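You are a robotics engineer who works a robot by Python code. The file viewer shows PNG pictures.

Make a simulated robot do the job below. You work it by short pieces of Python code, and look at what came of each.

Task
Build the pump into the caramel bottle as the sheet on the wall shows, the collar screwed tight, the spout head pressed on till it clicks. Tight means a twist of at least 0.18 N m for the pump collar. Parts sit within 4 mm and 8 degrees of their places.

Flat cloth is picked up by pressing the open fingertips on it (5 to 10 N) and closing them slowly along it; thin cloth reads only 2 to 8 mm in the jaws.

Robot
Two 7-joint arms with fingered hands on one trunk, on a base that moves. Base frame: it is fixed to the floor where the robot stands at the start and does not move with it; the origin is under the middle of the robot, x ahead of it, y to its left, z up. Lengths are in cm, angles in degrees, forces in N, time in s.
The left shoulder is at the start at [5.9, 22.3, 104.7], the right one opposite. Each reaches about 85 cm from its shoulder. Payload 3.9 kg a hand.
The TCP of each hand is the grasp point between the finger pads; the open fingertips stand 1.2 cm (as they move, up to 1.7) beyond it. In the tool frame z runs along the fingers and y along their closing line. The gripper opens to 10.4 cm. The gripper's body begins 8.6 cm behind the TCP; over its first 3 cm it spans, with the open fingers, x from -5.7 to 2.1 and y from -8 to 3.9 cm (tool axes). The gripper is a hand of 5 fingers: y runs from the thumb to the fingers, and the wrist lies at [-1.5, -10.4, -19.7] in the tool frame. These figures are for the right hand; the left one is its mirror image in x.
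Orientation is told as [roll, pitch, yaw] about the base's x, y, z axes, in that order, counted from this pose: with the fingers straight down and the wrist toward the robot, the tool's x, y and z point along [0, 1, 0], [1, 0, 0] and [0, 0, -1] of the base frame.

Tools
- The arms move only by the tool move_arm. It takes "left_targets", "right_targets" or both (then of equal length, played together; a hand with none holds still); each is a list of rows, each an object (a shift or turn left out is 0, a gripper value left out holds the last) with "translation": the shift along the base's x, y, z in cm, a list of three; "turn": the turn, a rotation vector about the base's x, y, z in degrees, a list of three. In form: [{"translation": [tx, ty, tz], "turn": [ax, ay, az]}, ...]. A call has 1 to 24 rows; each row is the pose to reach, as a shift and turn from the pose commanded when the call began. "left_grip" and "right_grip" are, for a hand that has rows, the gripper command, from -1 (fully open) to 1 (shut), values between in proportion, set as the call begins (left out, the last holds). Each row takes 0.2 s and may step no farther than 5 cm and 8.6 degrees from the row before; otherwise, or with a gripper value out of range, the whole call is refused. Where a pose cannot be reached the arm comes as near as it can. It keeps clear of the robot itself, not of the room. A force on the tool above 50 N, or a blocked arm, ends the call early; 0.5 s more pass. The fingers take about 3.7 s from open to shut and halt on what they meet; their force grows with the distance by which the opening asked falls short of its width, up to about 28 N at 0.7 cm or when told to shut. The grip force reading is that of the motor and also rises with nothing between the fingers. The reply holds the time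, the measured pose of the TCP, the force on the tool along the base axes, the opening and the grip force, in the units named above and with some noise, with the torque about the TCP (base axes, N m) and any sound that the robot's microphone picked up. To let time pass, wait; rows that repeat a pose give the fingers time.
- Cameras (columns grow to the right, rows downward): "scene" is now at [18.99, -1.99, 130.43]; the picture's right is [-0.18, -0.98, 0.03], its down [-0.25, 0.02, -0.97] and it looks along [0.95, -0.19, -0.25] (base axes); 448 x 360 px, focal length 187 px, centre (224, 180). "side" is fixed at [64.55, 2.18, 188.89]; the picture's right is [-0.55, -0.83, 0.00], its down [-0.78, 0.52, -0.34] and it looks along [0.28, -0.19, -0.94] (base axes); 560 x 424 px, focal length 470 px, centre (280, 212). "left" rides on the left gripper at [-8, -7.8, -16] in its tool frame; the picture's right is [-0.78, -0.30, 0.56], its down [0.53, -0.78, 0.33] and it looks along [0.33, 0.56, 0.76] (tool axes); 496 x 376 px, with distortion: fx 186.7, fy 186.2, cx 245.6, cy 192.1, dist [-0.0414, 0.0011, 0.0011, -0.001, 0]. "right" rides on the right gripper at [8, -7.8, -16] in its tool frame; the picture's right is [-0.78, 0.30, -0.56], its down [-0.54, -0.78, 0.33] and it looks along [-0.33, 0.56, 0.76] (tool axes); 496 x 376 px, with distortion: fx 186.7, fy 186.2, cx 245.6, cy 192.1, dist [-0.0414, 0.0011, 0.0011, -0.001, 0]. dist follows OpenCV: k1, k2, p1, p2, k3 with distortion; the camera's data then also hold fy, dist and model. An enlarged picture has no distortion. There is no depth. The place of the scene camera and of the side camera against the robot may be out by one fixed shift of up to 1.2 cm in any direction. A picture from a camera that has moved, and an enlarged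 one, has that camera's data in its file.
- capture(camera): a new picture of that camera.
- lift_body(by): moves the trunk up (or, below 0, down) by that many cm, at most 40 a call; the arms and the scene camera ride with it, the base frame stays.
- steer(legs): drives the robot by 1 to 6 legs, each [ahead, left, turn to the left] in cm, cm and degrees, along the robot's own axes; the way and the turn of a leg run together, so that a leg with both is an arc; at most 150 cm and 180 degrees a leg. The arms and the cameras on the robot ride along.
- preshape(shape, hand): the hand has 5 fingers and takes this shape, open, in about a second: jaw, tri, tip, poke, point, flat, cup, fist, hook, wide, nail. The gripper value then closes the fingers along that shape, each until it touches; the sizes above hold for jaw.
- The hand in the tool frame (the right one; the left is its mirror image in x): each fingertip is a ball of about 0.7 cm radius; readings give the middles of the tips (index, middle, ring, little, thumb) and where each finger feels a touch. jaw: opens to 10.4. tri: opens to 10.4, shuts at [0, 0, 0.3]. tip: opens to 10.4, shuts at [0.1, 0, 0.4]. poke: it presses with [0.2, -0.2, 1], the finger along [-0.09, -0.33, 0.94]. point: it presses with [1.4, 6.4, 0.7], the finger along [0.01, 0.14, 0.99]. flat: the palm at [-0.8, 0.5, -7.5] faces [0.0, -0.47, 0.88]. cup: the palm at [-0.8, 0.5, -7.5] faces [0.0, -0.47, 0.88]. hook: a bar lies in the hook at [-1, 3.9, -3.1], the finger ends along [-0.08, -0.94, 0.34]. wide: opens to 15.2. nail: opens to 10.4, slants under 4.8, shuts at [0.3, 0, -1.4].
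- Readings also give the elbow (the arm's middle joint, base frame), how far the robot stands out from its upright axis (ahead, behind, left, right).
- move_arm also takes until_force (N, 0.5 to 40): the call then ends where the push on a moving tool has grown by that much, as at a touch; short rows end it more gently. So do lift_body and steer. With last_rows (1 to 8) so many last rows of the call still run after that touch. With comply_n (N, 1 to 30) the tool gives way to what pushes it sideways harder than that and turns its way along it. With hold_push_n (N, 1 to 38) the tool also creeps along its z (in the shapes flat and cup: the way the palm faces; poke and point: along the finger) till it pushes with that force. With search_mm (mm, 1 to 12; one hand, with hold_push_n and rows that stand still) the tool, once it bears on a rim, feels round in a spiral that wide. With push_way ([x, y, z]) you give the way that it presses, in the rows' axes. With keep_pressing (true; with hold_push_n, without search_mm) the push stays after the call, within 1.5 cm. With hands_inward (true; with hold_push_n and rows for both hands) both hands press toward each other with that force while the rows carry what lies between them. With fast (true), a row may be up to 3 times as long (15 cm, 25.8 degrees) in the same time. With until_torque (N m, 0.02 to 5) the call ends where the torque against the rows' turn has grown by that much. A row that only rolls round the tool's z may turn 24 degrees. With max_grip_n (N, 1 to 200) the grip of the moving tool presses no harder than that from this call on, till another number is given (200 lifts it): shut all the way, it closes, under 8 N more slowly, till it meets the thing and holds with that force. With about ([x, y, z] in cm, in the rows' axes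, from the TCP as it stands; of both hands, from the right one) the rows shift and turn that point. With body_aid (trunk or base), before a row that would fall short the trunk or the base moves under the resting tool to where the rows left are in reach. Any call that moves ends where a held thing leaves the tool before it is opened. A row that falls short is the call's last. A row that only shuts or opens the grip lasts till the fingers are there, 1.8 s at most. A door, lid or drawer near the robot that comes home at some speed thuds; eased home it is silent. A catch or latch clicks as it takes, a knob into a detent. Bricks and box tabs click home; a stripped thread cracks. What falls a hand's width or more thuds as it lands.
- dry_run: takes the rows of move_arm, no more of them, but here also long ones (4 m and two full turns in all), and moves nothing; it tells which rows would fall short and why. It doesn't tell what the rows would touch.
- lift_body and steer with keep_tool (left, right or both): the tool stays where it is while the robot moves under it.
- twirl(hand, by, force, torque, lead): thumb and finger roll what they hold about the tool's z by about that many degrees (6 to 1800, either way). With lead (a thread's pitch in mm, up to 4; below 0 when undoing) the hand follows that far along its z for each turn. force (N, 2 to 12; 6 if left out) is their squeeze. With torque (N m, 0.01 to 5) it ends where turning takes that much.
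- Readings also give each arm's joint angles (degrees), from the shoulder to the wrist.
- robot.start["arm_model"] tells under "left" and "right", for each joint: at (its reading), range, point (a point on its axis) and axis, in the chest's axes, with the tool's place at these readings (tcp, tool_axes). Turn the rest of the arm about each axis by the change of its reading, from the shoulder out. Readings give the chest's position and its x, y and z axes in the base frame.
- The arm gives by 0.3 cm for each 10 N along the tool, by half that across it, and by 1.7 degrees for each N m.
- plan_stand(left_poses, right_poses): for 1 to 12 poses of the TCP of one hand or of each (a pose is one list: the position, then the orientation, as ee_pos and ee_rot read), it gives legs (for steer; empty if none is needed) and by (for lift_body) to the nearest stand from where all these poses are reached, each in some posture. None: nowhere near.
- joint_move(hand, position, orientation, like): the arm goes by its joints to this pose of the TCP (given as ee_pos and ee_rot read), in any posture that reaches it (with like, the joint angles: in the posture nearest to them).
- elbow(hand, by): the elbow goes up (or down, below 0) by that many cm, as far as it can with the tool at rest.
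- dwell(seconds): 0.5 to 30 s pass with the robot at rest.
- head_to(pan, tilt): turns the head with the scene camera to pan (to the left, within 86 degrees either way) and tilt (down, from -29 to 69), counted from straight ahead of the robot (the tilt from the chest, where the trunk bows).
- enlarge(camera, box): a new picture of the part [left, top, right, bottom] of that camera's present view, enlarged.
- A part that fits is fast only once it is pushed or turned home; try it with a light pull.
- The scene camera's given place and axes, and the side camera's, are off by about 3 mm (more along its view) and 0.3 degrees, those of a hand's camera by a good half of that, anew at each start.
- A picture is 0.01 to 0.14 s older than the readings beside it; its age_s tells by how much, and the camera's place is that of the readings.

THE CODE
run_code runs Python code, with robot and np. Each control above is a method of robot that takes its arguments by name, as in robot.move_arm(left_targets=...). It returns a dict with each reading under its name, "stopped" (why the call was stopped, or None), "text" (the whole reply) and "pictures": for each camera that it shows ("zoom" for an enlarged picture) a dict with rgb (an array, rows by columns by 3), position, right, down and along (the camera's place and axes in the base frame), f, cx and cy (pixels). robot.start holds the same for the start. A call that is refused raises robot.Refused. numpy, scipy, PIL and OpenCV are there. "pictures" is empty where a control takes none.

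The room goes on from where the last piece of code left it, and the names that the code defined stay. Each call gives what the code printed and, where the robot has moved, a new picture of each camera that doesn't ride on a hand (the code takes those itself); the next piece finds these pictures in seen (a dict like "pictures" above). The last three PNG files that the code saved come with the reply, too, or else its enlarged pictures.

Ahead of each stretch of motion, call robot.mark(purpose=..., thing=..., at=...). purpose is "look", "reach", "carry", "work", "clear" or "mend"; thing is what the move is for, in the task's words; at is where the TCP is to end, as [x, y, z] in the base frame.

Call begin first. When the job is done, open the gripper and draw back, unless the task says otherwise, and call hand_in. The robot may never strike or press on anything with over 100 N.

Request:
begin()

```text
The code runs in /workdir/runs/start0.
time_s: 0.0
left_ee_pos: [45.11, 19.69, 113.3]
left_ee_rot: [0.0, 0.1, 0.1]
left_contact_force: [0.4, -0.1, 0.3]
left_moment: [0.03, 0.04, 0.01]
left_finger_gap: 10.37
left_grip_force: 0.1
left_shape: jaw
left_fingertips: [[-0.53, 5.82, 0.29], [1.01, 5.91, 0.41], [2.76, 6.03, -0.07], [4.3, 5.7, -1.91], [0.0, -5.92, 0.19]]
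left_joint angles: [117.5, 43.5, -53.9, 108.1, 82.7, -115.3, 58.5]
left_elbow: [29.15, 43.9, 113.38]
right_ee_pos: [54.38, -30.17, 118.65]
right_ee_rot: [0.0, 0.2, -0.2]
right_contact_force: [0.2, -0.2, -1.0]
right_moment: [0.0, 0.0, 0.02]
right_finger_gap: 10.37
right_grip_force: 0.1
right_shape: jaw
right_fingertips: [[0.58, 5.8, 0.3], [-1.08, 5.95, 0.34], [-2.8, 5.98, -0.02], [-4.3, 5.66, -1.93], [0.02, -5.87, 0.26]]
right_joint angles: [126.5, 45.2, -64.5, 77.8, -101.4, 105.9, -150.6]
right_elbow: [27.41, -44.21, 116.39]
trunk travel left (down, up): [-17.2, 22.0]
robot x, y, heading: [-0.25, -0.13, -0.0]
stands out: [61.9, 42.5, 51.5, 51.9]
chest position: [2.23, -0.08, 105.33]
chest axes: [[0.9848, 0.0001, -0.1737], [0.0, 1.0, 0.0003], [0.1737, -0.0003, 0.9848]]
head pan, tilt: [-10.8, 4.7]
at 0 s; pictures: scene, side
```

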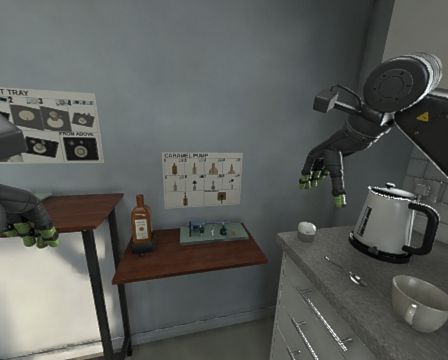

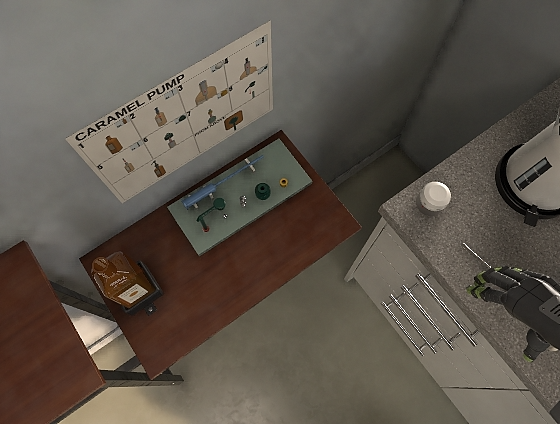

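```python
from PIL import Image
import json
print(robot.start.keys())
def save(p,name,scale=1):
    im=Image.fromarray(p['rgb'].astype(np.uint8))
    if scale!=1: im=im.resize((int(im.width*scale),int(im.height*scale)),Image.LANCZOS)
    im.save(name)
r=robot.enlarge(camera='scene',box=[158,145,248,215])
z1=r['pictures']['zoom']; print({k:v for k,v in z1.items() if k!='rgb'}, z1['rgb'].shape)
save(z1,'a.png')
r=robot.enlarge(camera='side',box=[60,15,280,205])
z2=r['pictures']['zoom']; save(z2,'b.png')
r=robot.enlarge(camera='side',box=[160,130,320,260])
z3=r['pictures']['zoom']; save(z3,'c.png')
print(robot.start['arm_model'])
```

```text
dict_keys(['stopped', 'text', 'time_s', 'left_ee_pos', 'left_ee_rot', 'left_contact_force', 'left_moment', 'left_finger_gap', 'left_grip_force', 'left_shape', 'left_fingertips', 'left_joint angles', 'left_elbow', 'right_ee_pos', 'right_ee_rot', 'right_contact_force', 'right_moment', 'right_finger_gap', 'right_grip_force', 'right_shape', 'right_fingertips', 'right_joint angles', 'right_elbow', 'trunk travel left (down, up)', 'robot x, y, heading', 'stands out', 'chest position', 'chest axes', 'head pan, tilt', 'pictures', 'arm_model'])
{'position': array([ 18.99,  -1.99, 130.43]), 'right': array([-0.1848, -0.9822,  0.0323]), 'down': array([-0.252 ,  0.0156, -0.9676]), 'along': array([ 0.9499, -0.1869, -0.2504]), 'f': 930.1, 'cx': 328.5, 'cy': 180.0, 'age_s': 0.031} (360, 448, 3)
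{'left': {'at': [117.48, 43.52, -53.93, 108.11, 82.74, -115.26, 58.54], 'range': [[-66.0, 170.0], [-23.0, 147.0], [-147.0, 147.0], [2.0, 144.0], [-164.0, 164.0], [-115.0, 115.0], [-172.0, 172.0]], 'point': [[3.78, 15.38, 0.03], [3.79, 22.34, 0.03], [10.1, 29.1, 3.33], [25.28, 43.73, 12.59], [26.73, 37.21, 19.87], [26.93, 21.36, 32.97], [30.96, 21.36, 29.22]], 'axis': [[-0.0001, -1.0, 0.0003], [-0.4632, 0.0003, 0.8863], [-0.6427, -0.6887, -0.3357], [0.7337, -0.4272, -0.5284], [-0.0098, 0.7709, -0.6368], [-0.5812, -0.5226, -0.6238], [-0.7317, 0.0003, 0.6816]], 'slides': [False, False, False, False, False, False, False], 'tcp': [40.66, 19.85, 15.36], 'tool_axes': [[-0.0004, 1.0, -0.0009], [0.9847, 0.0005, 0.1742], [0.1742, -0.0008, -0.9847]]}, 'right': {'at': [126.52, 45.22, -64.5, 77.79, -101.38, 105.89, -150.59], 'range': [[-66.0, 170.0], [-23.0, 147.0], [-147.0, 147.0], [2.0, 144.0], [-164.0, 164.0], [-115.0, 115.0], [-172.0, 172.0]], 'point': [[3.78, -15.32, 0.04], [3.78, -22.27, 0.04], [9.34, -29.25, 4.18], [22.81, -44.25, 15.27], [27.4, -41.35, 23.53], [35.03, -31.65, 39.98], [39.05, -31.66, 36.23]], 'axis': [[-0.0001, -1.0, 0.0003], [0.5967, -0.0003, -0.8024], [0.5652, -0.7098, 0.4205], [-0.7838, -0.303, 0.542], [0.371, 0.4714, 0.8001], [-0.3336, 0.8717, -0.359], [0.732, -0.0005, -0.6813]], 'slides': [False, False, False, False, False, False, False], 'tcp': [48.76, -30.16, 22.38], 'tool_axes': [[0.0012, 1.0, 0.0006], [0.9846, -0.0013, 0.1745], [0.1745, 0.0003, -0.9846]]}}
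at 0 s; pictures: a.png, b.png, c.png
```

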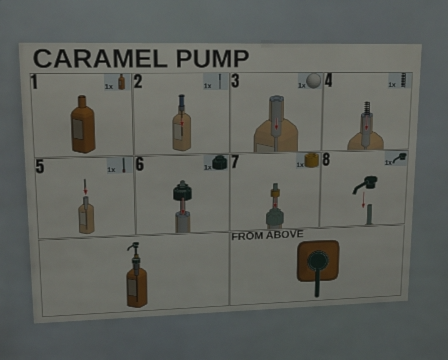

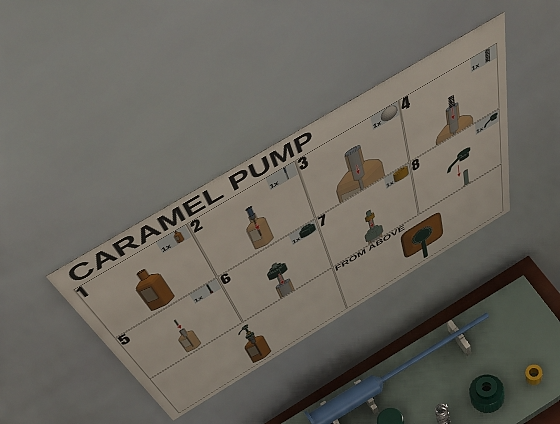

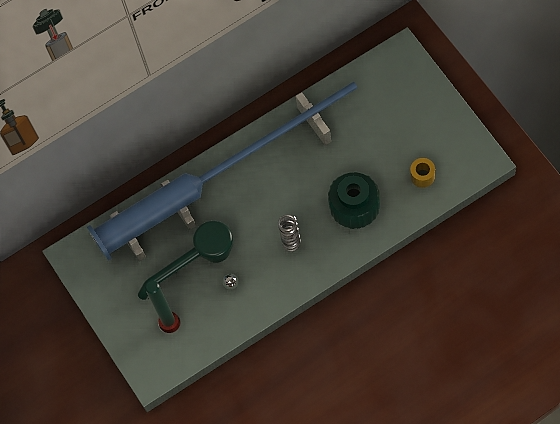

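```python
def Z(cam,box,name=None,scale=1):
    p=robot.enlarge(camera=cam,box=[float(b) for b in box])['pictures']['zoom']
    if name: save(p,name,scale)
    return p
a=Z('scene',[162,156,206,192],'a.png',2)
b=Z('scene',[200,156,244,192],'b.png',2)
c=Z('scene',[175,180,235,212],'c.png',2)
```

```text
at 0 s; pictures: a.png, b.png, c.png
```

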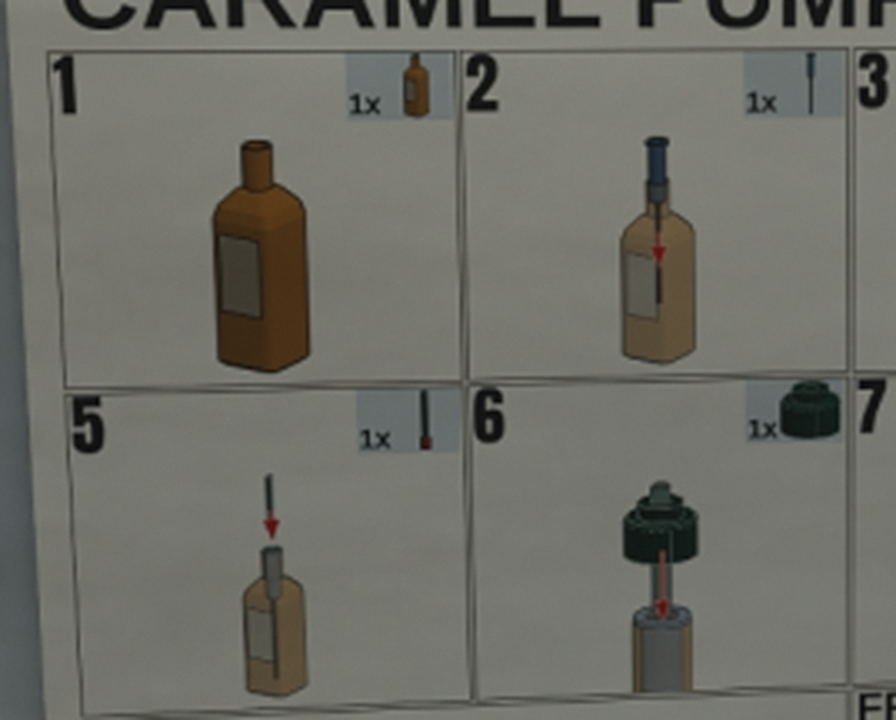

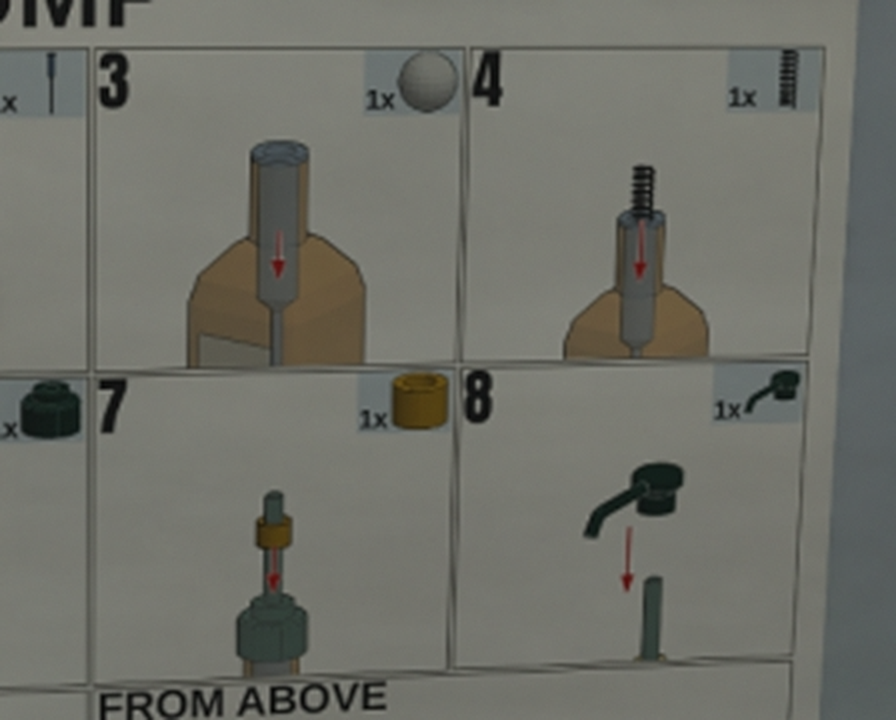

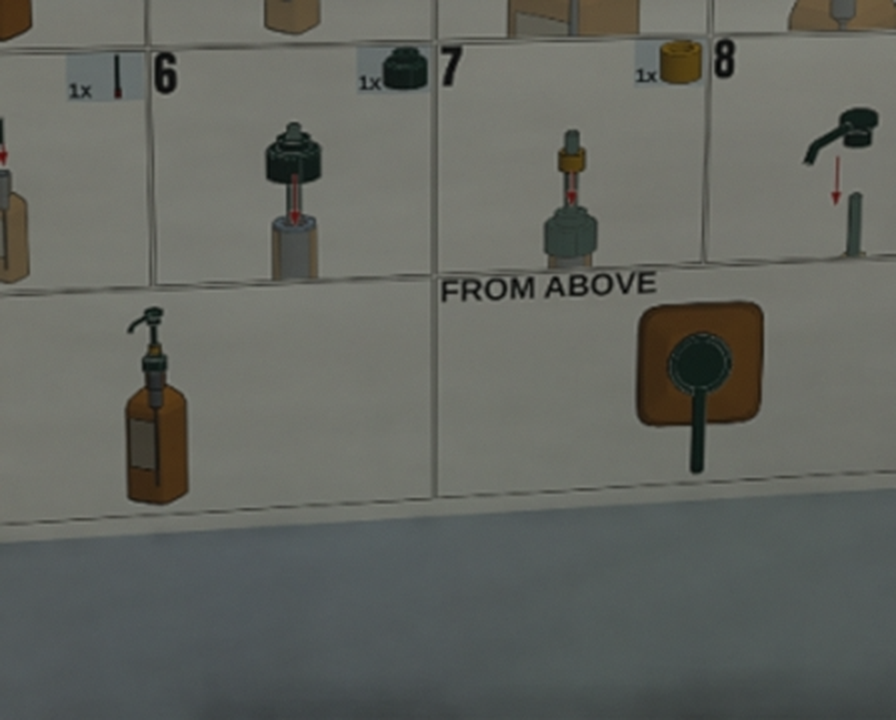

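```python
a=Z('scene',[176,205,252,255],'a.png',2)
b=Z('scene',[105,185,185,265],'b.png',2)
c=Z('side',[80,240,180,325],'c.png',2)
```

```text
at 0 s; pictures: a.png, b.png, c.png
```

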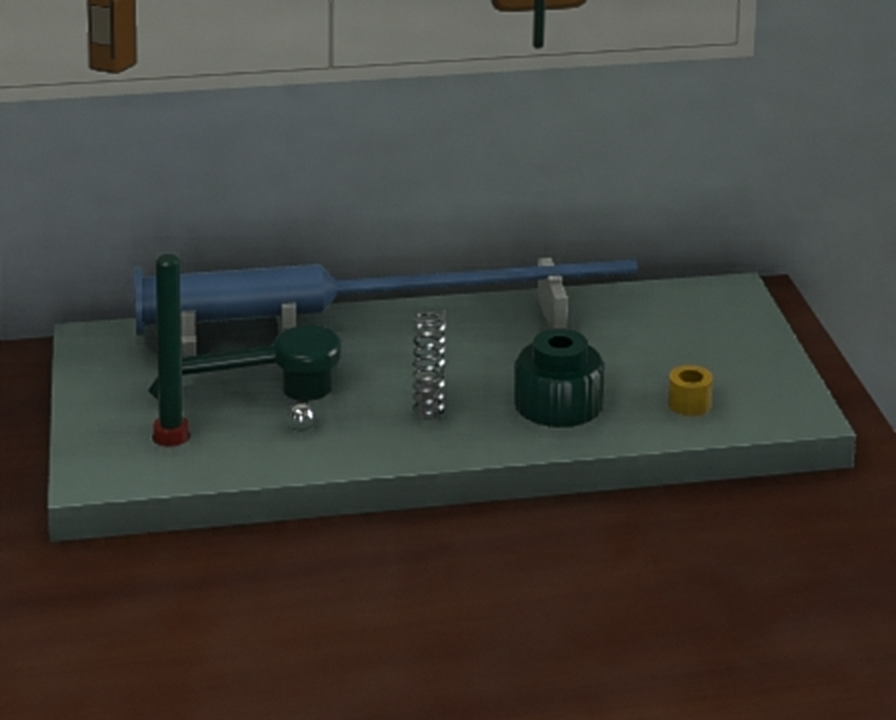

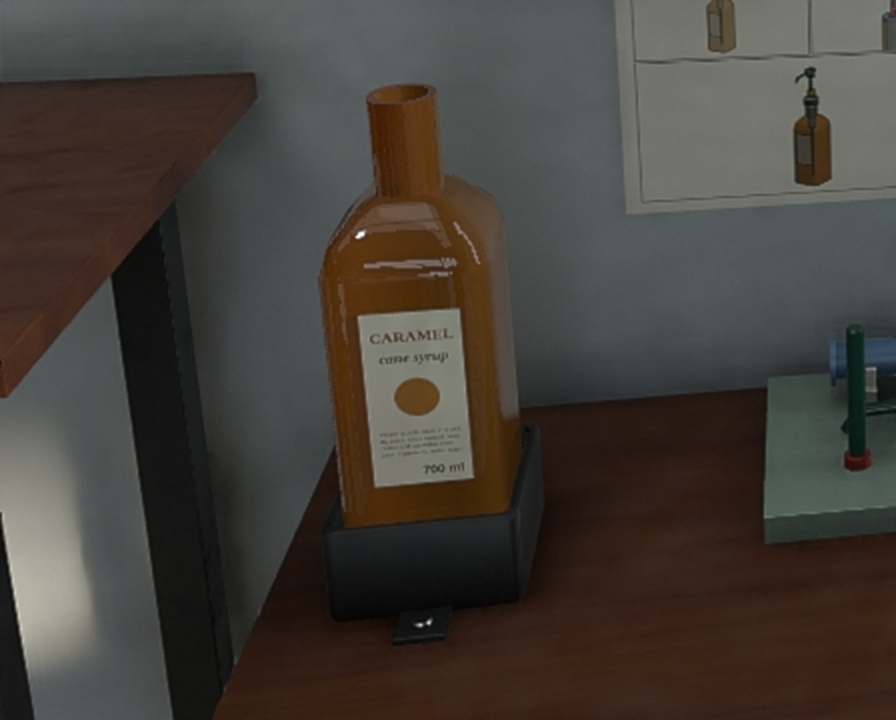

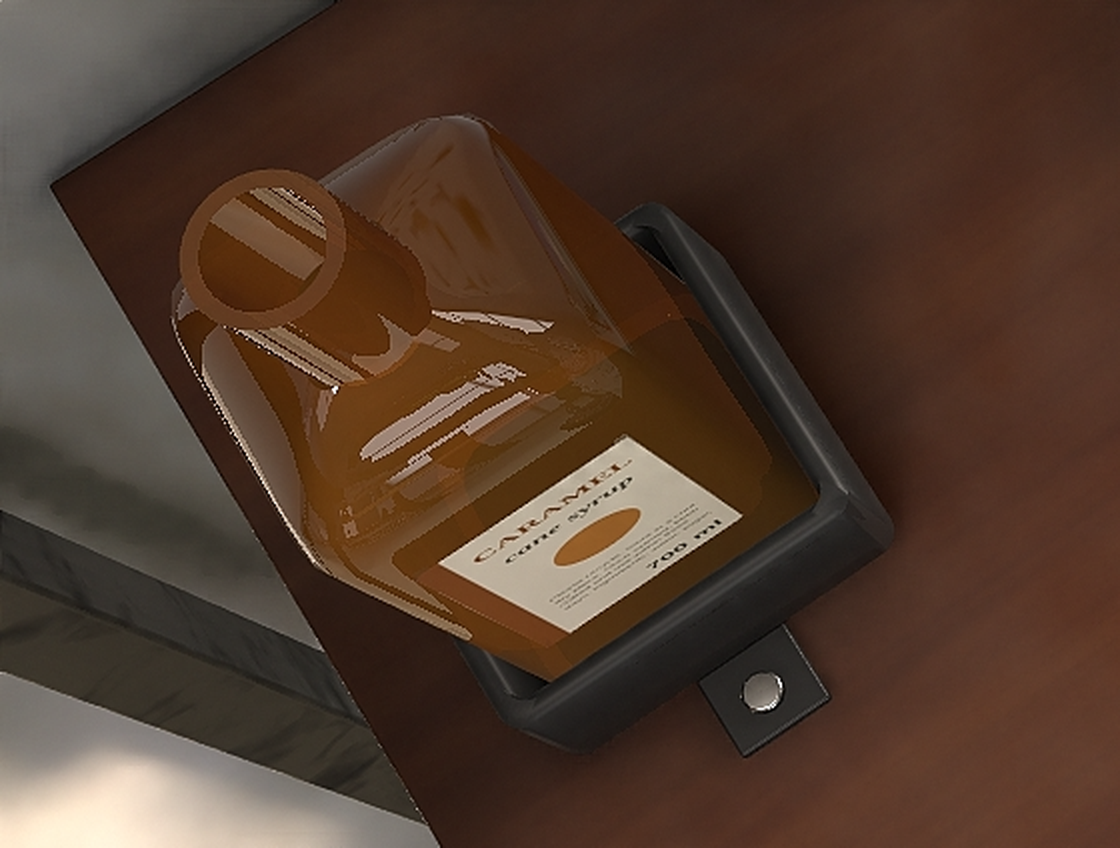

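```python
def ray(p,u,v):
    d=np.array(p['along'])+np.array(p['right'])*(u-p['cx'])/p['f']+np.array(p['down'])*(v-p['cy'])/p.get('fy',p['f'])
    return np.array(p['position'],float), d/np.linalg.norm(d)
def tri(*obs):
    A=np.zeros((3,3));b=np.zeros(3);rs=[]
    for p,u,v in obs:
        o,d=ray(p,u,v);M=np.eye(3)-np.outer(d,d);A+=M;b+=M@o;rs.append((o,d))
    x=np.linalg.solve(A,b)
    res=[np.linalg.norm(np.cross(x-o,d)) for o,d in rs]
    return np.round(x,2),np.round(res,2)
def onz(p,u,v,z):
    o,d=ray(p,u,v);return o+d*(z-o[2])/d[2]
def proj(p,X):
    X=np.array(X,float)-np.array(p['position'])
    zz=X@np.array(p['along'])
    return np.stack([p['cx']+p['f']*(X@np.array(p['right']))/zz,p['cy']+p.get('fy',p['f'])*(X@np.array(p['down']))/zz],-1)
sc_tray0,sc_bot0,sd_bot0=a,b,c
sd_tray0=z3
print('neck',tri((b,402/2,94/2),(c,264/2,249/2)))
print('screw',tri((b,423/2,623/2),(c,763/2,691/2)))
print('ball',tri((a,302/2,415/2),(z3,231,282)))
print('stem top',tri((a,168/2,260/2),(z3,152,287)))
print('ring top',tri((a,691/2,376/2),(z3,423,168)))
print('collar top',tri((a,560/2,342/2),(z3,353,190)))
print('spring top',tri((a,430/2,317/2),(z3,288,223)))
print('head top',tri((a,308/2,342/2),(z3,213,239)))
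print('tube tip',tri((a,637/2,266/2),(z3,356,86)))
print('flange',tri((a,138/2,300/2),(z3,98,243)))
print('tray FL',tri((a,49/2,510/2),(z3,146,407)))
print('tray FR',tri((a,854/2,435/2),(z3,516,168)))
print('tray BR',tri((a,757/2,273/2),(z3,408,28)))
print('tray BL',tri((a,55/2,324/2),(z3,43,251)))
S=robot.start['pictures']['scene'];D=robot.start['pictures']['side']
print('shelf FL',tri((S,111,283),(D,150,377)))
print('shelf FR',tri((S,268,260),(D,361,227)))
print('counter corner',tri((S,277,234),(D,381,205)))
print('table corner back',tri((S,123,193),(D,24,241)))
print('table corner front',tri((S,99,225),(D,105,384)))
save(S,'a.png',2.5);save(D,'b.png',2)
```

```text
neck (array([100.42,  18.79, 102.69]), array([0.14, 0.14]))
screw (array([94.78, 18.51, 77.58]), array([0.2, 0.2]))
ball (array([104.22,  -7.9 ,  79.44]), array([0.23, 0.23]))
stem top (array([104.17,  -2.35,  87.13]), array([0.2, 0.2]))
ring top (array([103.72, -25.  ,  80.31]), array([0.2, 0.2]))
collar top (array([104.54, -19.19,  81.93]), array([0.22, 0.22]))
spring top (array([104.32, -13.41,  83.67]), array([0.21, 0.21]))
head top (array([107.26,  -8.38,  81.2 ]), array([0.23, 0.23]))
tube tip (array([111.99, -24.27,  81.46]), array([0.26, 0.26]))
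flange (array([111.67,  -0.99,  81.41]), array([0.24, 0.24]))
tray FL (array([99.52,  2.47, 78.78]), array([0.13, 0.13]))
tray FR (array([100.18, -31.44,  79.  ]), array([0.23, 0.23]))
tray BR (array([115.13, -31.19,  79.03]), array([0.26, 0.26]))
tray BL (array([114.5 ,   2.82,  78.94]), array([0.2, 0.2]))
shelf FL (array([81.76, 26.26, 75.78]), array([0.04, 0.04]))
shelf FR (array([ 83.88, -35.17,  77.01]), array([0.25, 0.25]))
counter corner (array([ 83.39, -37.8 ,  89.72]), array([0.19, 0.19]))
table corner back (array([114.49,  30.01,  99.42]), array([0.06, 0.06]))
table corner front (array([81.77, 28.  , 99.15]), array([0.57, 0.57]))
at 0 s; pictures: a.png, b.png
```

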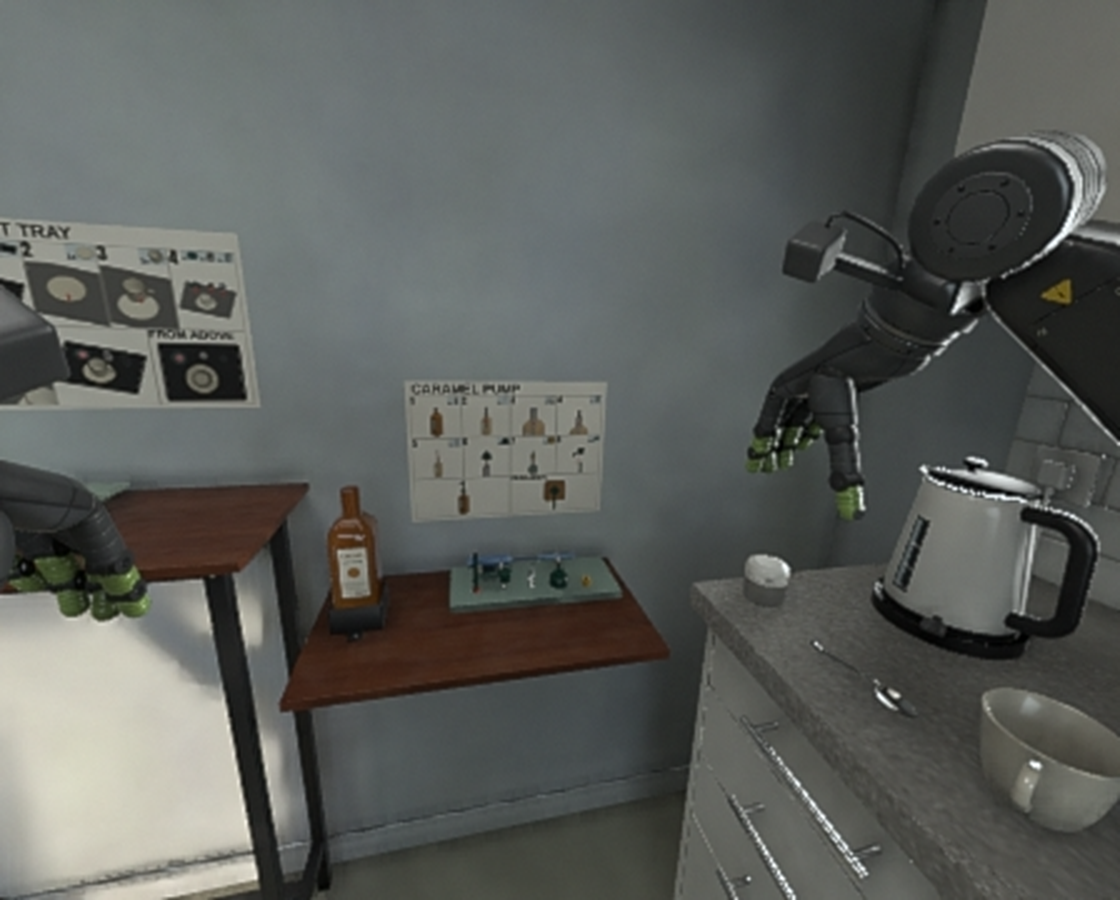

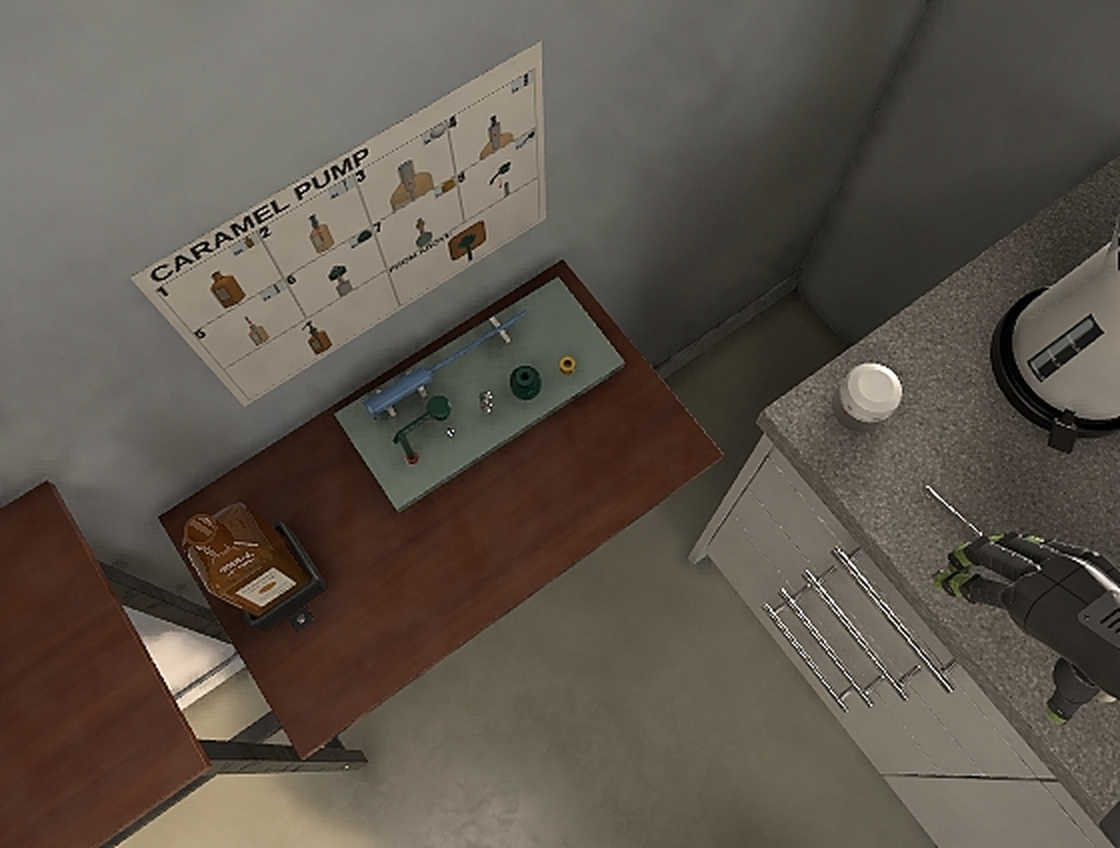

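```python
from scipy.spatial.transform import Rotation as Rot
from scipy.optimize import least_squares
R0=np.array([[0,1,0],[1,0,0],[0,0,-1.]]).T
def Rrpy(rpy): return Rot.from_euler('xyz',rpy,degrees=True).as_matrix()@R0
def rpyR(R): return Rot.from_matrix(R@R0.T).as_euler('xyz',degrees=True)
AM=robot.start['arm_model']
def fk(hand,q,cp,cR,pts=False):
    m=AM[hand];R=np.eye(3);t=np.zeros(3);P=[]
    for i in range(7):
        p=np.array(m['point'][i]);ax=np.array(m['axis'][i]);ax=ax/np.linalg.norm(ax)
        P.append(cp+cR@(R@p+t))
        Ri=Rot.from_rotvec(ax*np.radians(q[i]-m['at'][i])).as_matrix()
        t=t+R@(p-Ri@p);R=R@Ri
    pos=cp+cR@(R@np.array(m['tcp'])+t);Rt=cR@R@np.array(m['tool_axes']).T
    return (pos,Rt,P) if pts else (pos,Rt)
st=robot.start
cp0=np.array(st['chest position']);cR0=np.array(st['chest axes']).T
print(fk('right',st['right_joint angles'],cp0,cR0,True))
def ik(hand,pos,R,cp,cR,q0,w=0.003):
    rg=np.array(AM[hand]['range']);mid=rg.mean(1);half=(rg[:,1]-rg[:,0])/2
    def f(q):
        p,Rt=fk(hand,q,cp,cR)
        return np.r_[p-pos,Rot.from_matrix(Rt@R.T).as_rotvec()*30,0.1*((q-mid)/half)**3]
    s=least_squares(f,np.clip(q0,rg[:,0]+.1,rg[:,1]-.1),bounds=(rg[:,0],rg[:,1]),max_nfev=60)
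    return s.x,np.linalg.norm(s.fun[:6])
print('sheet corners',tri((z1,19,42),(z2,47,275)),tri((z1,422,44),(z2,504,12)),tri((z1,408,301),(z2,510,210)),tri((z1,34,322),(z2,175,419)))
print('kettle base front',onz(D,497,176,91), 'white thing',tri((S,307,226),(D,436,196)))
poses=[[111.7,-3,81.4,0,0,0],[100.4,18.8,127,90,0,-30],[100.4,18.8,105,90,0,-30],[104,-8,79.5,0,0,60],[104,-25,79.5,0,0,30],[100.4,18.8,104,0,0,60],[100.4,18.8,114,0,0,90],[100.4,18.8,114,0,0,30]]
print(robot.plan_stand(right_poses=poses))
```

```text
(array([ 54.142374  , -30.22977235, 118.87493679]), array([[ 1.02191058e-03,  9.99945232e-01,  5.38706571e-04],
       [ 1.00000047e+00, -9.89302332e-04, -1.10674006e-05],
       [ 5.80122142e-05,  5.39121515e-04, -9.99945013e-01]]), [array([  5.959492, -15.399634, 104.70821 ]), array([  5.95949124, -22.349634  , 104.70612489]), array([ 12.15736044, -29.32790008, 107.8142596 ]), array([ 27.35662365, -44.32379664, 116.38849427]), array([ 33.31254631, -41.42124556, 123.72396901]), array([ 43.68418141, -31.71688325, 138.5957712 ]), array([ 46.99045751, -31.7272225 , 134.2035609 ])])
sheet corners (array([116.15,  10.87, 119.54]), array([0.11, 0.11])) (array([117.89, -31.14, 119.58]), array([0.26, 0.26])) (array([118.01, -31.28,  89.36]), array([0.24, 0.24])) (array([116.12,  10.76,  89.54]), array([0.09, 0.09]))
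kettle base front [ 74.2591138  -63.51562778  91.        ] white thing (array([ 77.3 , -46.43,  96.06]), array([0.33, 0.33]))
{'stopped': None, 'text': 'legs: [[60.0, 7.5, 0.0]]\nby: 0.0', 'legs': [[60.0, 7.5, 0.0]], 'by': 0.0, 'pictures': {}}
at 0 s; pictures: scene, side
```

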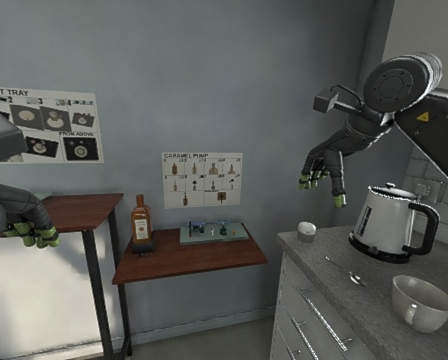

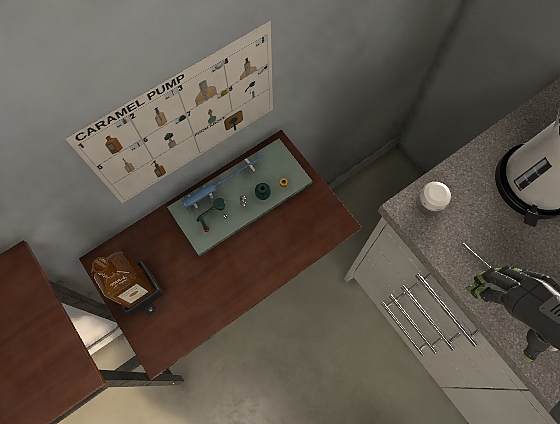

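```python
robot.mark(purpose='look',thing='floor ahead and the pump parts',at=list(st['right_ee_pos']))
r=robot.head_to(pan=0,tilt=38)
print(r['text'])
p=robot.capture(camera='scene')['pictures']['scene'];S1=p
save(p,'a.png',2.5)
print({k:v for k,v in p.items() if k!='rgb'})
```

```text
time_s: 1.4
left_ee_pos: [45.13, 19.68, 113.3]
left_ee_rot: [0.0, 0.1, 0.1]
left_contact_force: [-0.7, -0.3, 0.2]
left_moment: [-0.02, 0.03, 0.0]
left_finger_gap: 10.37
left_grip_force: 0.0
left_shape: jaw
left_fingertips: [[-0.53, 5.82, 0.29], [1.01, 5.91, 0.41], [2.76, 6.03, -0.07], [4.3, 5.7, -1.91], [0.0, -5.92, 0.19]]
left_joint angles: [117.5, 43.5, -54.0, 108.0, 82.7, -115.3, 58.5]
left_elbow: [29.15, 43.9, 113.38]
right_ee_pos: [54.4, -30.18, 118.63]
right_ee_rot: [0.0, 0.2, -0.2]
right_contact_force: [-0.4, 1.0, -0.6]
right_moment: [-0.01, 0.02, 0.0]
right_finger_gap: 10.37
right_grip_force: 0.1
right_shape: jaw
right_fingertips: [[0.58, 5.8, 0.3], [-1.08, 5.95, 0.34], [-2.8, 5.98, -0.02], [-4.3, 5.66, -1.93], [0.02, -5.87, 0.26]]
right_joint angles: [126.5, 45.2, -64.5, 77.7, -101.4, 105.9, -150.6]
right_elbow: [27.41, -44.21, 116.39]
trunk travel left (down, up): [-17.2, 22.0]
robot x, y, heading: [-0.25, -0.13, -0.0]
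stands out: [62.0, 42.5, 51.5, 51.9]
chest position: [2.23, -0.08, 105.33]
chest axes: [[0.9848, 0.0001, -0.1737], [0.0, 1.0, 0.0003], [0.1737, -0.0003, 0.9848]]
head pan, tilt: [0.0, 37.9]
{'position': array([ 1.7360e+01, -5.0000e-02,  1.2466e+02]), 'right': array([-7.e-04, -1.e+00, -2.e-04]), 'down': array([-7.423e-01,  6.000e-04, -6.700e-01]), 'along': array([ 6.700e-01, -4.000e-04, -7.423e-01]), 'f': 186.8, 'cx': 224.0, 'cy': 180.0, 'age_s': 0.048}
at 1 s; pictures: scene, side, a.png
```

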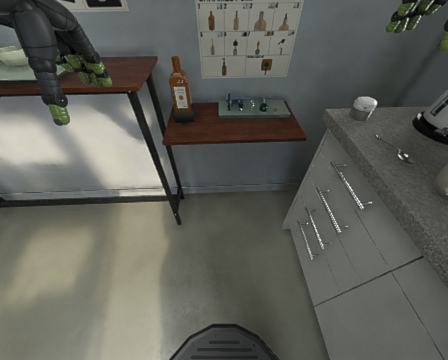

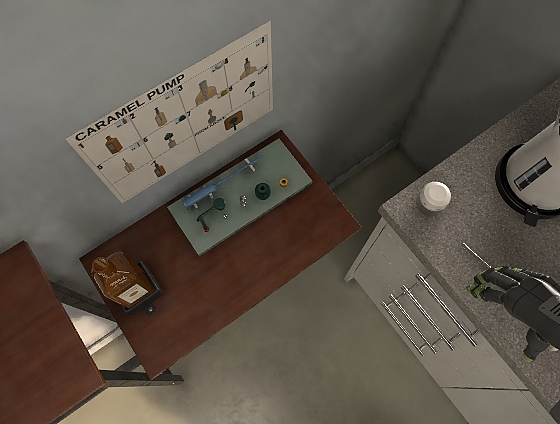

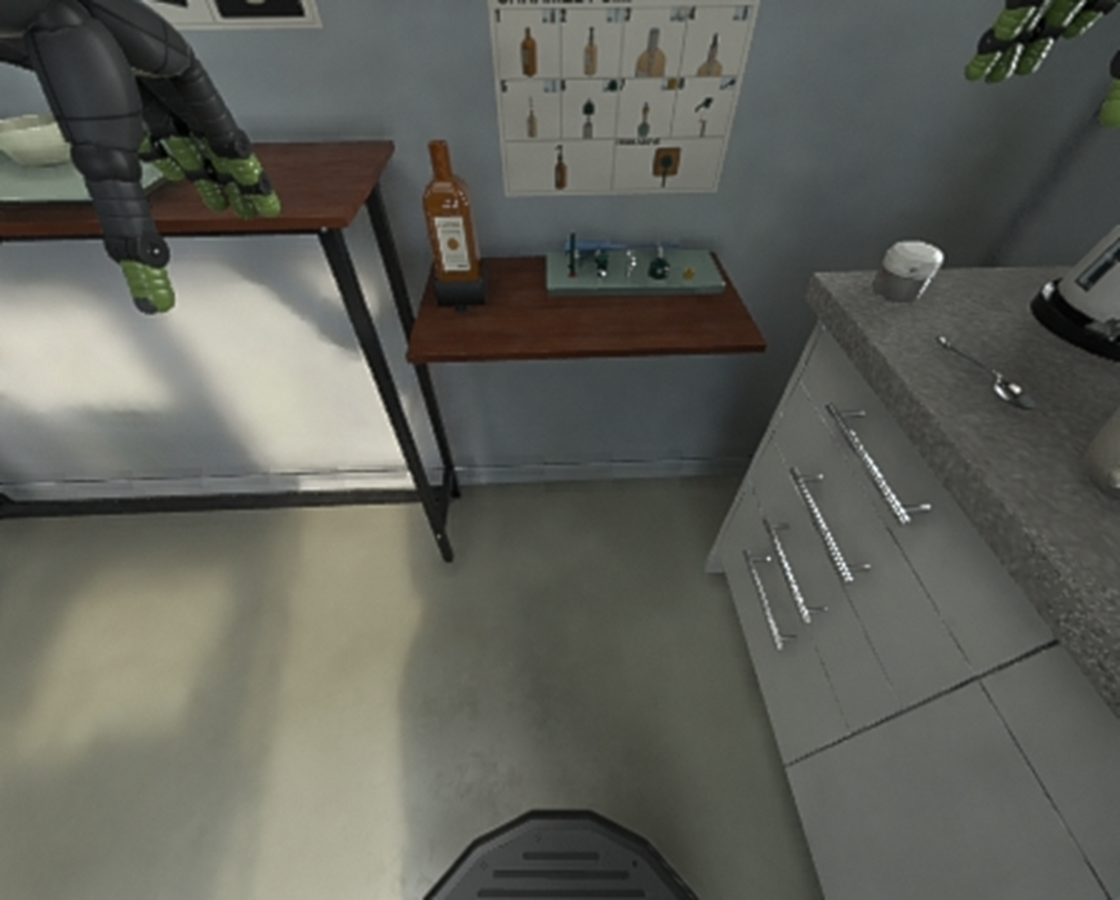

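```python
import time
print(onz(S1,224,324,30),onz(S1,224,324,20),onz(S1,180,224,0))
poses=[[111.7,-3,81.4,0,0,0],[100.4,18.8,127,90,0,0],[100.4,18.8,105,90,0,0],[104,-8,79.5,0,0,75],[104,-25,79.5,0,0,30],[100.4,18.8,104,0,0,60],[100.4,18.8,114,0,0,90],[100.4,18.8,114,0,0,20]]
q00=np.array(st['right_joint angles'])
rg=np.array(AM['right']['range'])
t=time.time()
for X,Y,dH in [(45,5,5),(45,5,15),(50,8,5),(50,8,15),(50,15,10),(45,12,12)]:
    cp=cp0+[X,Y,dH];print(X,Y,dH)
    for P in poses:
        q,e=ik('right',np.array(P[:3]),Rrpy(P[3:]),cp,cR0,q00)
        el=fk('right',q,cp,cR0,True)[2][3]
        print('  ',np.round(q).astype(int),round(e,2),int(np.min(np.minimum(q-rg[:,0],rg[:,1]-q))),np.round(el))
print(time.time()-t)
```

```text
[24.71278519 -0.04529803 30.        ] [25.48954255 -0.04480131 20.        ] [85.96195365 32.53742569  0.        ]
45 5 5
   [  98   21 -103   74 -123   58 -112] 0.0 40 [ 82. -27. 108.]
   [ 100   19  -61   96 -130   38  -53] 0.0 33 [ 83. -26. 111.]
   [  53    9  -41  102 -143   36  -87] 0.0 21 [ 74. -21.  87.]
   [ 121   27 -147   98  -97    2 -172] 9.01 0 [ 79. -31. 119.]
   [ 111   55 -126   91  -90   27 -172] 1.1 0 [ 71. -43. 112.]
   [ 110    3  -78   69  -90   68 -172] 0.2 0 [ 83. -17. 116.]
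   [ 112    6  -66   82  -90   75 -172] 13.19 0 [ 83. -19. 117.]
   [ 130   -4  -89   62  -90   78 -131] 0.0 18 [ 79. -13. 126.]
45 5 15
   [  88   17 -105   66 -131   50 -109] 0.0 32 [ 82. -25. 112.]
   [  76   14  -49  102 -141   41  -65] 0.0 23 [ 81. -24. 108.]
   [  42    8  -41   96 -135   25 -105] 0.0 29 [ 70. -21.  93.]
   [ 102   21 -147   66 -164  -29 -108] 2.65 0 [ 82. -28. 119.]
   [ 100   48 -131   81  -90   13 -172] 0.93 0 [ 74. -41. 119.]
   [ 105    5  -89   74  -92   56 -169] 0.0 2 [ 84. -18. 122.]
   [ 112    9  -84   88  -90   59 -172] 11.92 0 [ 83. -21. 127.]
   [ 121   -1  -93   74  -99   72 -121] 0.0 22 [ 81. -15. 132.]
50 8 5
   [  97   30 -102   91 -129   62 -106] 0.0 35 [ 85. -29. 108.]
   [  99   26  -59  109 -133   43  -46] 0.0 31 [ 86. -27. 110.]
   [  44   10  -36  116 -145   43  -88] 0.0 19 [ 76. -19.  84.]
   [ 123   34 -147  107 -102    6 -172] 7.76 0 [ 82. -32. 119.]
   [ 123   61 -142  100  -90   21 -172] 0.96 0 [ 72. -42. 115.]
   [ 113   12  -82   86  -88   66 -163] 0.0 9 [ 87. -19. 117.]
   [ 107    7  -56   88  -90   86 -172] 10.24 0 [ 88. -17. 115.]
   [ 133    4  -88   79  -90   80 -121] 0.0 27 [ 84. -15. 128.]
50 8 15
   [  87   27 -104   83 -139   55 -102] 0.0 24 [ 85. -28. 112.]
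   [  71   18  -44  116 -143   49  -63] 0.0 21 [ 84. -23. 105.]
   [  32   10  -36  109 -137   31 -106] 0.0 26 [ 70. -19.  90.]
   [ 105   30 -147   80 -164  -22 -114] 2.89 0 [ 85. -30. 121.]
   [ 108   54 -144   90  -90    6 -172] 0.4 0 [ 76. -40. 121.]
   [ 107   14  -92   91  -96   54 -158] 0.0 13 [ 88. -20. 124.]
   [ 108   13  -76   96  -90   67 -172] 9.37 0 [ 88. -20. 124.]
   [ 124    6  -93   91 -100   74 -111] 0.0 29 [ 86. -16. 133.]
50 15 10
   [  90   39  -99   90 -134   55 -111] 0.0 30 [ 82. -26. 110.]
   [  81   33  -45  117 -127   44  -61] 0.0 26 [ 83. -24. 107.]
   [  36   22  -31  117 -129   35 -101] 0.0 26 [ 71. -19.  88.]
   [ 115   42 -147  103 -113    4 -172] 9.15 0 [ 80. -29. 120.]
   [ 119   63 -147   94  -95   12 -172] 3.57 0 [ 72. -36. 118.]
   [ 108   25  -84   97  -91   62 -164] 0.0 7 [ 86. -19. 119.]
   [ 101   17  -56   99  -90   86 -172] 10.58 0 [ 88. -15. 116.]
   [ 128   18  -89   96  -95   77 -118] 0.0 37 [ 84. -15. 130.]
45 12 12
   [  90   28 -103   73 -129   50 -115] 0.0 34 [ 80. -24. 111.]
   [  83   28  -51  106 -128   37  -65] 0.0 35 [ 80. -24. 109.]
   [  45   20  -40  103 -126   26 -102] 0.0 37 [ 70. -21.  92.]
   [ 104   29 -147   65 -164  -36 -113] 4.49 0 [ 80. -25. 117.]
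   [ 110   53 -141   85  -90   10 -172] 3.61 0 [ 71. -36. 119.]
   [ 106   17  -86   83  -90   60 -172] 0.09 0 [ 83. -18. 120.]
   [ 109   17  -74   94  -90   69 -172] 12.95 0 [ 82. -18. 122.]
   [ 124   11  -92   83  -97   74 -124] 0.0 33 [ 81. -14. 130.]
3.286289930343628
at 1 s; pictures: none, as the robot has not moved
```

```python
poses=[[111.7,-3,81.4,0,0,0],[100.4,18.8,127,90,0,0],[100.4,18.8,105,90,0,0],[104,-8,79.5,0,0,60],[104,-25,79.5,0,0,60],[100.4,18.8,104,0,0,60],[100.4,18.8,114,0,0,90],[100.4,18.8,104,0,0,10],[100.4,18.8,104,0,0,110]]
q01=np.array([90,25,-90,85,70,-60,30.])
for X,Y,dH in [(48,6,10),(50,8,15),(50,4,20)]:
    cp=cp0+[X,Y,dH];print(X,Y,dH)
    for P in poses:
        q,e=ik('right',np.array(P[:3]),Rrpy(P[3:]),cp,cR0,q01)
        el=fk('right',q,cp,cR0,True)[2][3]
        print('  ',np.round(q).astype(int),round(e,2),int(np.min(np.minimum(q-rg[:,0],rg[:,1]-q))),np.round(el))
pl=robot.capture(camera='left')['pictures']['left'];pr=robot.capture(camera='right')['pictures']['right']
save(pl,'a.png',2);save(pr,'b.png',2)
```

```text
48 6 10
   [ 75  24 -76  81  36 -69  60] 0.0 46 [ 82. -28. 102.]
   [ 78  11 -42 107  41 -52 114] 0.0 34 [ 85. -22. 104.]
   [ 46  13 -44 107  33 -31  95] 0.0 36 [ 74. -22.  89.]
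   [ 71  42 -75  87  83 -49 -23] 0.0 57 [ 77. -37. 103.]
   [ 69  56 -70  76 104 -54 -53] 0.0 59 [ 71. -42. 105.]
   [104   8 -79  82  83 -66  15] 0.0 31 [ 87. -19. 117.]
   [112   0 -72  58 109 -80 -29] 0.0 23 [ 86. -15. 122.]
   [116   0 -93  85  70 -80  78] 0.0 23 [ 85. -14. 124.]
   [102  -2 -74  53 112 -83 -54] 0.0 20 [ 87. -13. 117.]
50 8 15
   [ 66  26 -71  83  29 -66  59] 0.0 48 [ 81. -27. 103.]
   [ 71  18 -44 116  37 -49 117] 0.0 28 [ 84. -23. 106.]
   [ 37  16 -43 109  36 -26  87] 0.0 35 [ 72. -22.  92.]
   [ 60  43 -66  86  79 -49 -28] 0.0 57 [ 76. -35. 104.]
   [ 56  55 -58  74 101 -54 -59] 0.0 60 [ 71. -40. 106.]
   [ 98  13 -80  91  76 -64  20] 0.0 36 [ 88. -20. 119.]
   [106   8 -73  73 105 -75 -23] 0.0 30 [ 88. -17. 124.]
   [111   4 -95  95  64 -80  85] 0.0 27 [ 88. -15. 126.]
   [ 96   5 -75  66 108 -78 -50] 0.0 27 [ 89. -15. 118.]
50 4 20
   [ 62  18 -72  73  22 -63  61] 0.0 41 [ 81. -27. 106.]
   [ 62  10 -45 113  28 -47 112] 0.0 31 [ 82. -23. 106.]
   [ 35  12 -48 100  31 -18  86] 0.0 34 [ 71. -23.  96.]
   [ 57  35 -68  80  73 -45 -27] 0.0 58 [ 77. -36. 106.]
   [ 49  48 -53  71  93 -52 -58] 0.0 63 [ 72. -41. 107.]
   [ 92   6 -82  86  69 -61  21] 0.0 29 [ 88. -20. 121.]
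   [102   3 -75  70 101 -70 -23] 0.0 25 [ 89. -18. 126.]
   [103  -3 -95  88  56 -80  85] 0.0 20 [ 89. -15. 126.]
   [ 91  -2 -77  59 105 -74 -53] 0.0 21 [ 88. -15. 120.]
at 1 s; pictures: a.png, b.png
```

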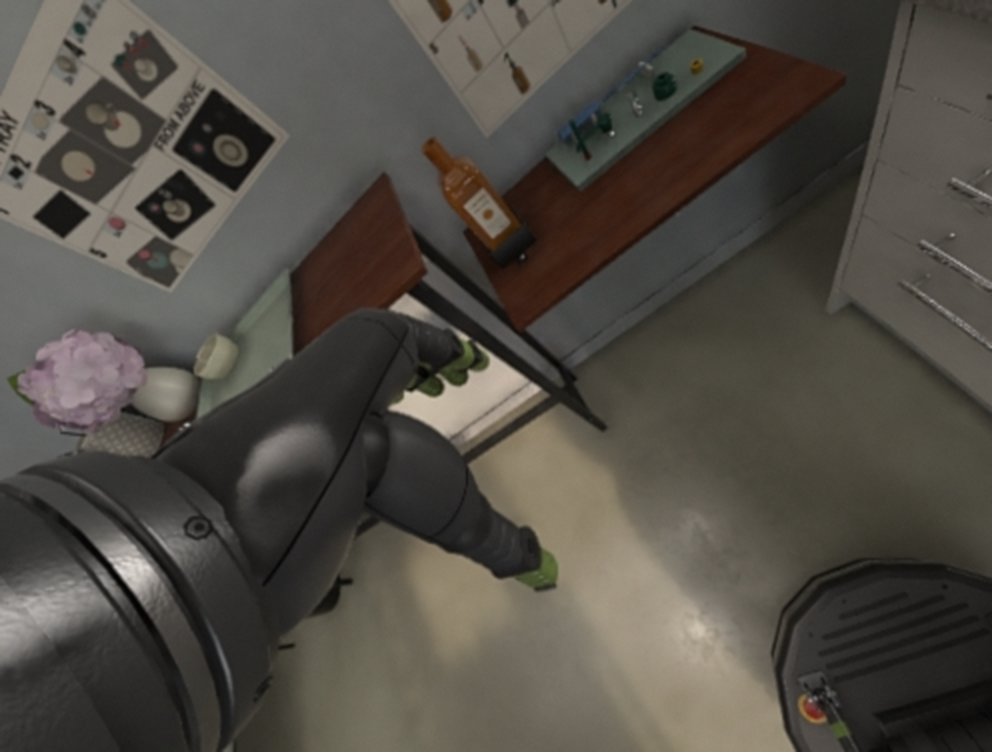

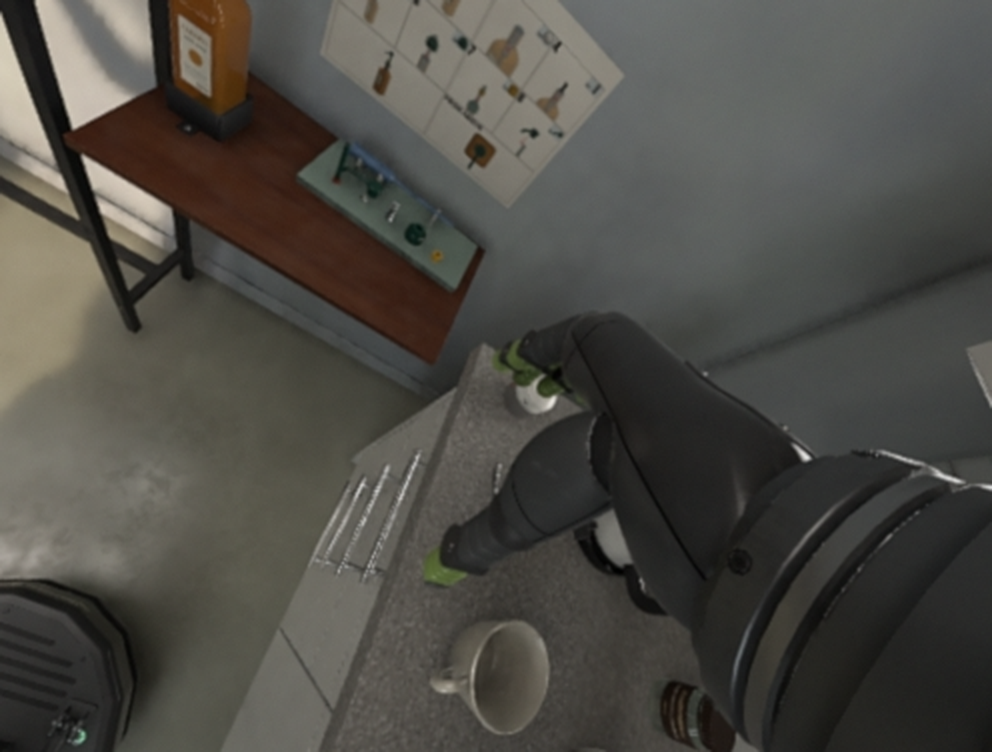

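```python
def brief(r,h='right'):
    print('t',r['time_s'],'stop',r['stopped'],'| pos',r[h+'_ee_pos'],'rot',r[h+'_ee_rot'],'F',r[h+'_contact_force'],'M',r[h+'_moment'],'gap',r[h+'_finger_gap'],'grip',r[h+'_grip_force'])
    print('   q',r[h+'_joint angles'],'elbow',r[h+'_elbow'],'tips',r[h+'_fingertips'])
    known=set(robot.start.keys())
    for k in r:
        if k not in known: print('   ',k,':',r[k])
robot.mark(purpose='reach',thing='pump body',at=[54.4,-30.2,135.6])
r=robot.lift_body(by=17);last=r
print(r['text'])
cp=np.array(r['chest position']);cR=np.array(r['chest axes']).T
qs=np.array(r['right_joint angles'])
for tgt in [[48,-14,100],[48,-18,108],[50,-14,96]]:
    q,e=ik('right',np.array(tgt,float),Rrpy([0,0,0]),cp,cR,q01)
    print(tgt,np.round(q),e)
    a_=np.array(r['right_ee_pos']);b_=np.array(tgt,float)
    for s in np.linspace(0,1,9):
        p_,R_=fk('right',qs+(q-qs)*s,cp,cR)
        u=np.clip((p_-a_)@(b_-a_)/np.sum((b_-a_)**2),0,1)
        print('  ',np.round(p_),round(np.linalg.norm(p_-a_-u*(b_-a_)),1))
```

```text
time_s: 4.1
left_ee_pos: [45.21, 19.7, 130.16]
left_ee_rot: [0.1, -0.1, 0.0]
left_contact_force: [0.9, 0.4, 0.5]
left_moment: [0.01, 0.0, 0.0]
left_finger_gap: 10.37
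left_grip_force: 0.0
left_shape: jaw
left_fingertips: [[-0.53, 5.82, 0.29], [1.01, 5.91, 0.41], [2.76, 6.03, -0.07], [4.3, 5.7, -1.91], [0.0, -5.92, 0.19]]
left_joint angles: [101.3, 39.1, -49.9, 101.7, 72.9, -115.2, 51.5]
left_elbow: [27.07, 41.8, 129.09]
right_ee_pos: [54.44, -30.19, 135.68]
right_ee_rot: [0.0, 0.1, -0.2]
right_contact_force: [0.1, -0.1, 0.2]
right_moment: [0.04, -0.04, 0.01]
right_finger_gap: 10.37
right_grip_force: 0.2
right_shape: jaw
right_fingertips: [[0.58, 5.8, 0.3], [-1.08, 5.95, 0.34], [-2.8, 5.98, -0.02], [-4.3, 5.66, -1.93], [0.02, -5.87, 0.26]]
right_joint angles: [116.7, 41.0, -68.4, 68.4, -103.2, 100.0, -155.2]
right_elbow: [24.22, -42.21, 134.58]
trunk travel left (down, up): [-34.2, 5.0]
robot x, y, heading: [-0.25, -0.13, -0.0]
stands out: [62.0, 34.0, 49.7, 49.8]
chest position: [-2.48, -0.14, 122.74]
chest axes: [[0.9999, 0.0, -0.0122], [0.0, 1.0, 0.0004], [0.0122, -0.0004, 0.9999]]
head pan, tilt: [0.0, 37.9]
[48, -14, 100] [ 85.  44. -89. 116.  50. -78.  76.] 0.00015532132838009144
   [ 54. -30. 136.] 0.3
   [ 56. -17. 136.] 12.4
   [ 55.  -7. 140.] 22.7
   [ 54.  -3. 144.] 27.9
   [ 58.  -4. 145.] 27.3
   [ 62.  -7. 138.] 23.5
   [ 64. -10. 125.] 18.5
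   [ 59. -12. 111.] 11.2
   [ 48. -14. 100.] 0.0
[48, -18, 108] [ 98.  50. -90. 116.  63. -79.  69.] 0.00014798334093643853
   [ 54. -30. 136.] 0.3
   [ 55. -17. 137.] 12.6
   [ 53.  -8. 143.] 23.2
   [ 52.  -5. 149.] 28.3
   [ 56.  -8. 151.] 27.3
   [ 61. -12. 146.] 21.9
   [ 63. -15. 133.] 16.6
   [ 58. -16. 119.] 10.2
   [ 48. -18. 108.] 0.0
[50, -14, 96] [ 76.  42. -85. 110.  43. -76.  72.] 0.00011682329198259133
   [ 54. -30. 136.] 0.3
   [ 57. -17. 135.] 12.0
   [ 56.  -8. 138.] 21.9
   [ 56.  -4. 142.] 26.8
   [ 60.  -5. 142.] 26.2
   [ 65.  -8. 135.] 22.8
   [ 66. -11. 122.] 18.4
   [ 61. -12. 108.] 11.2
   [ 50. -14.  96.] 0.0
at 4 s; pictures: scene, side
```

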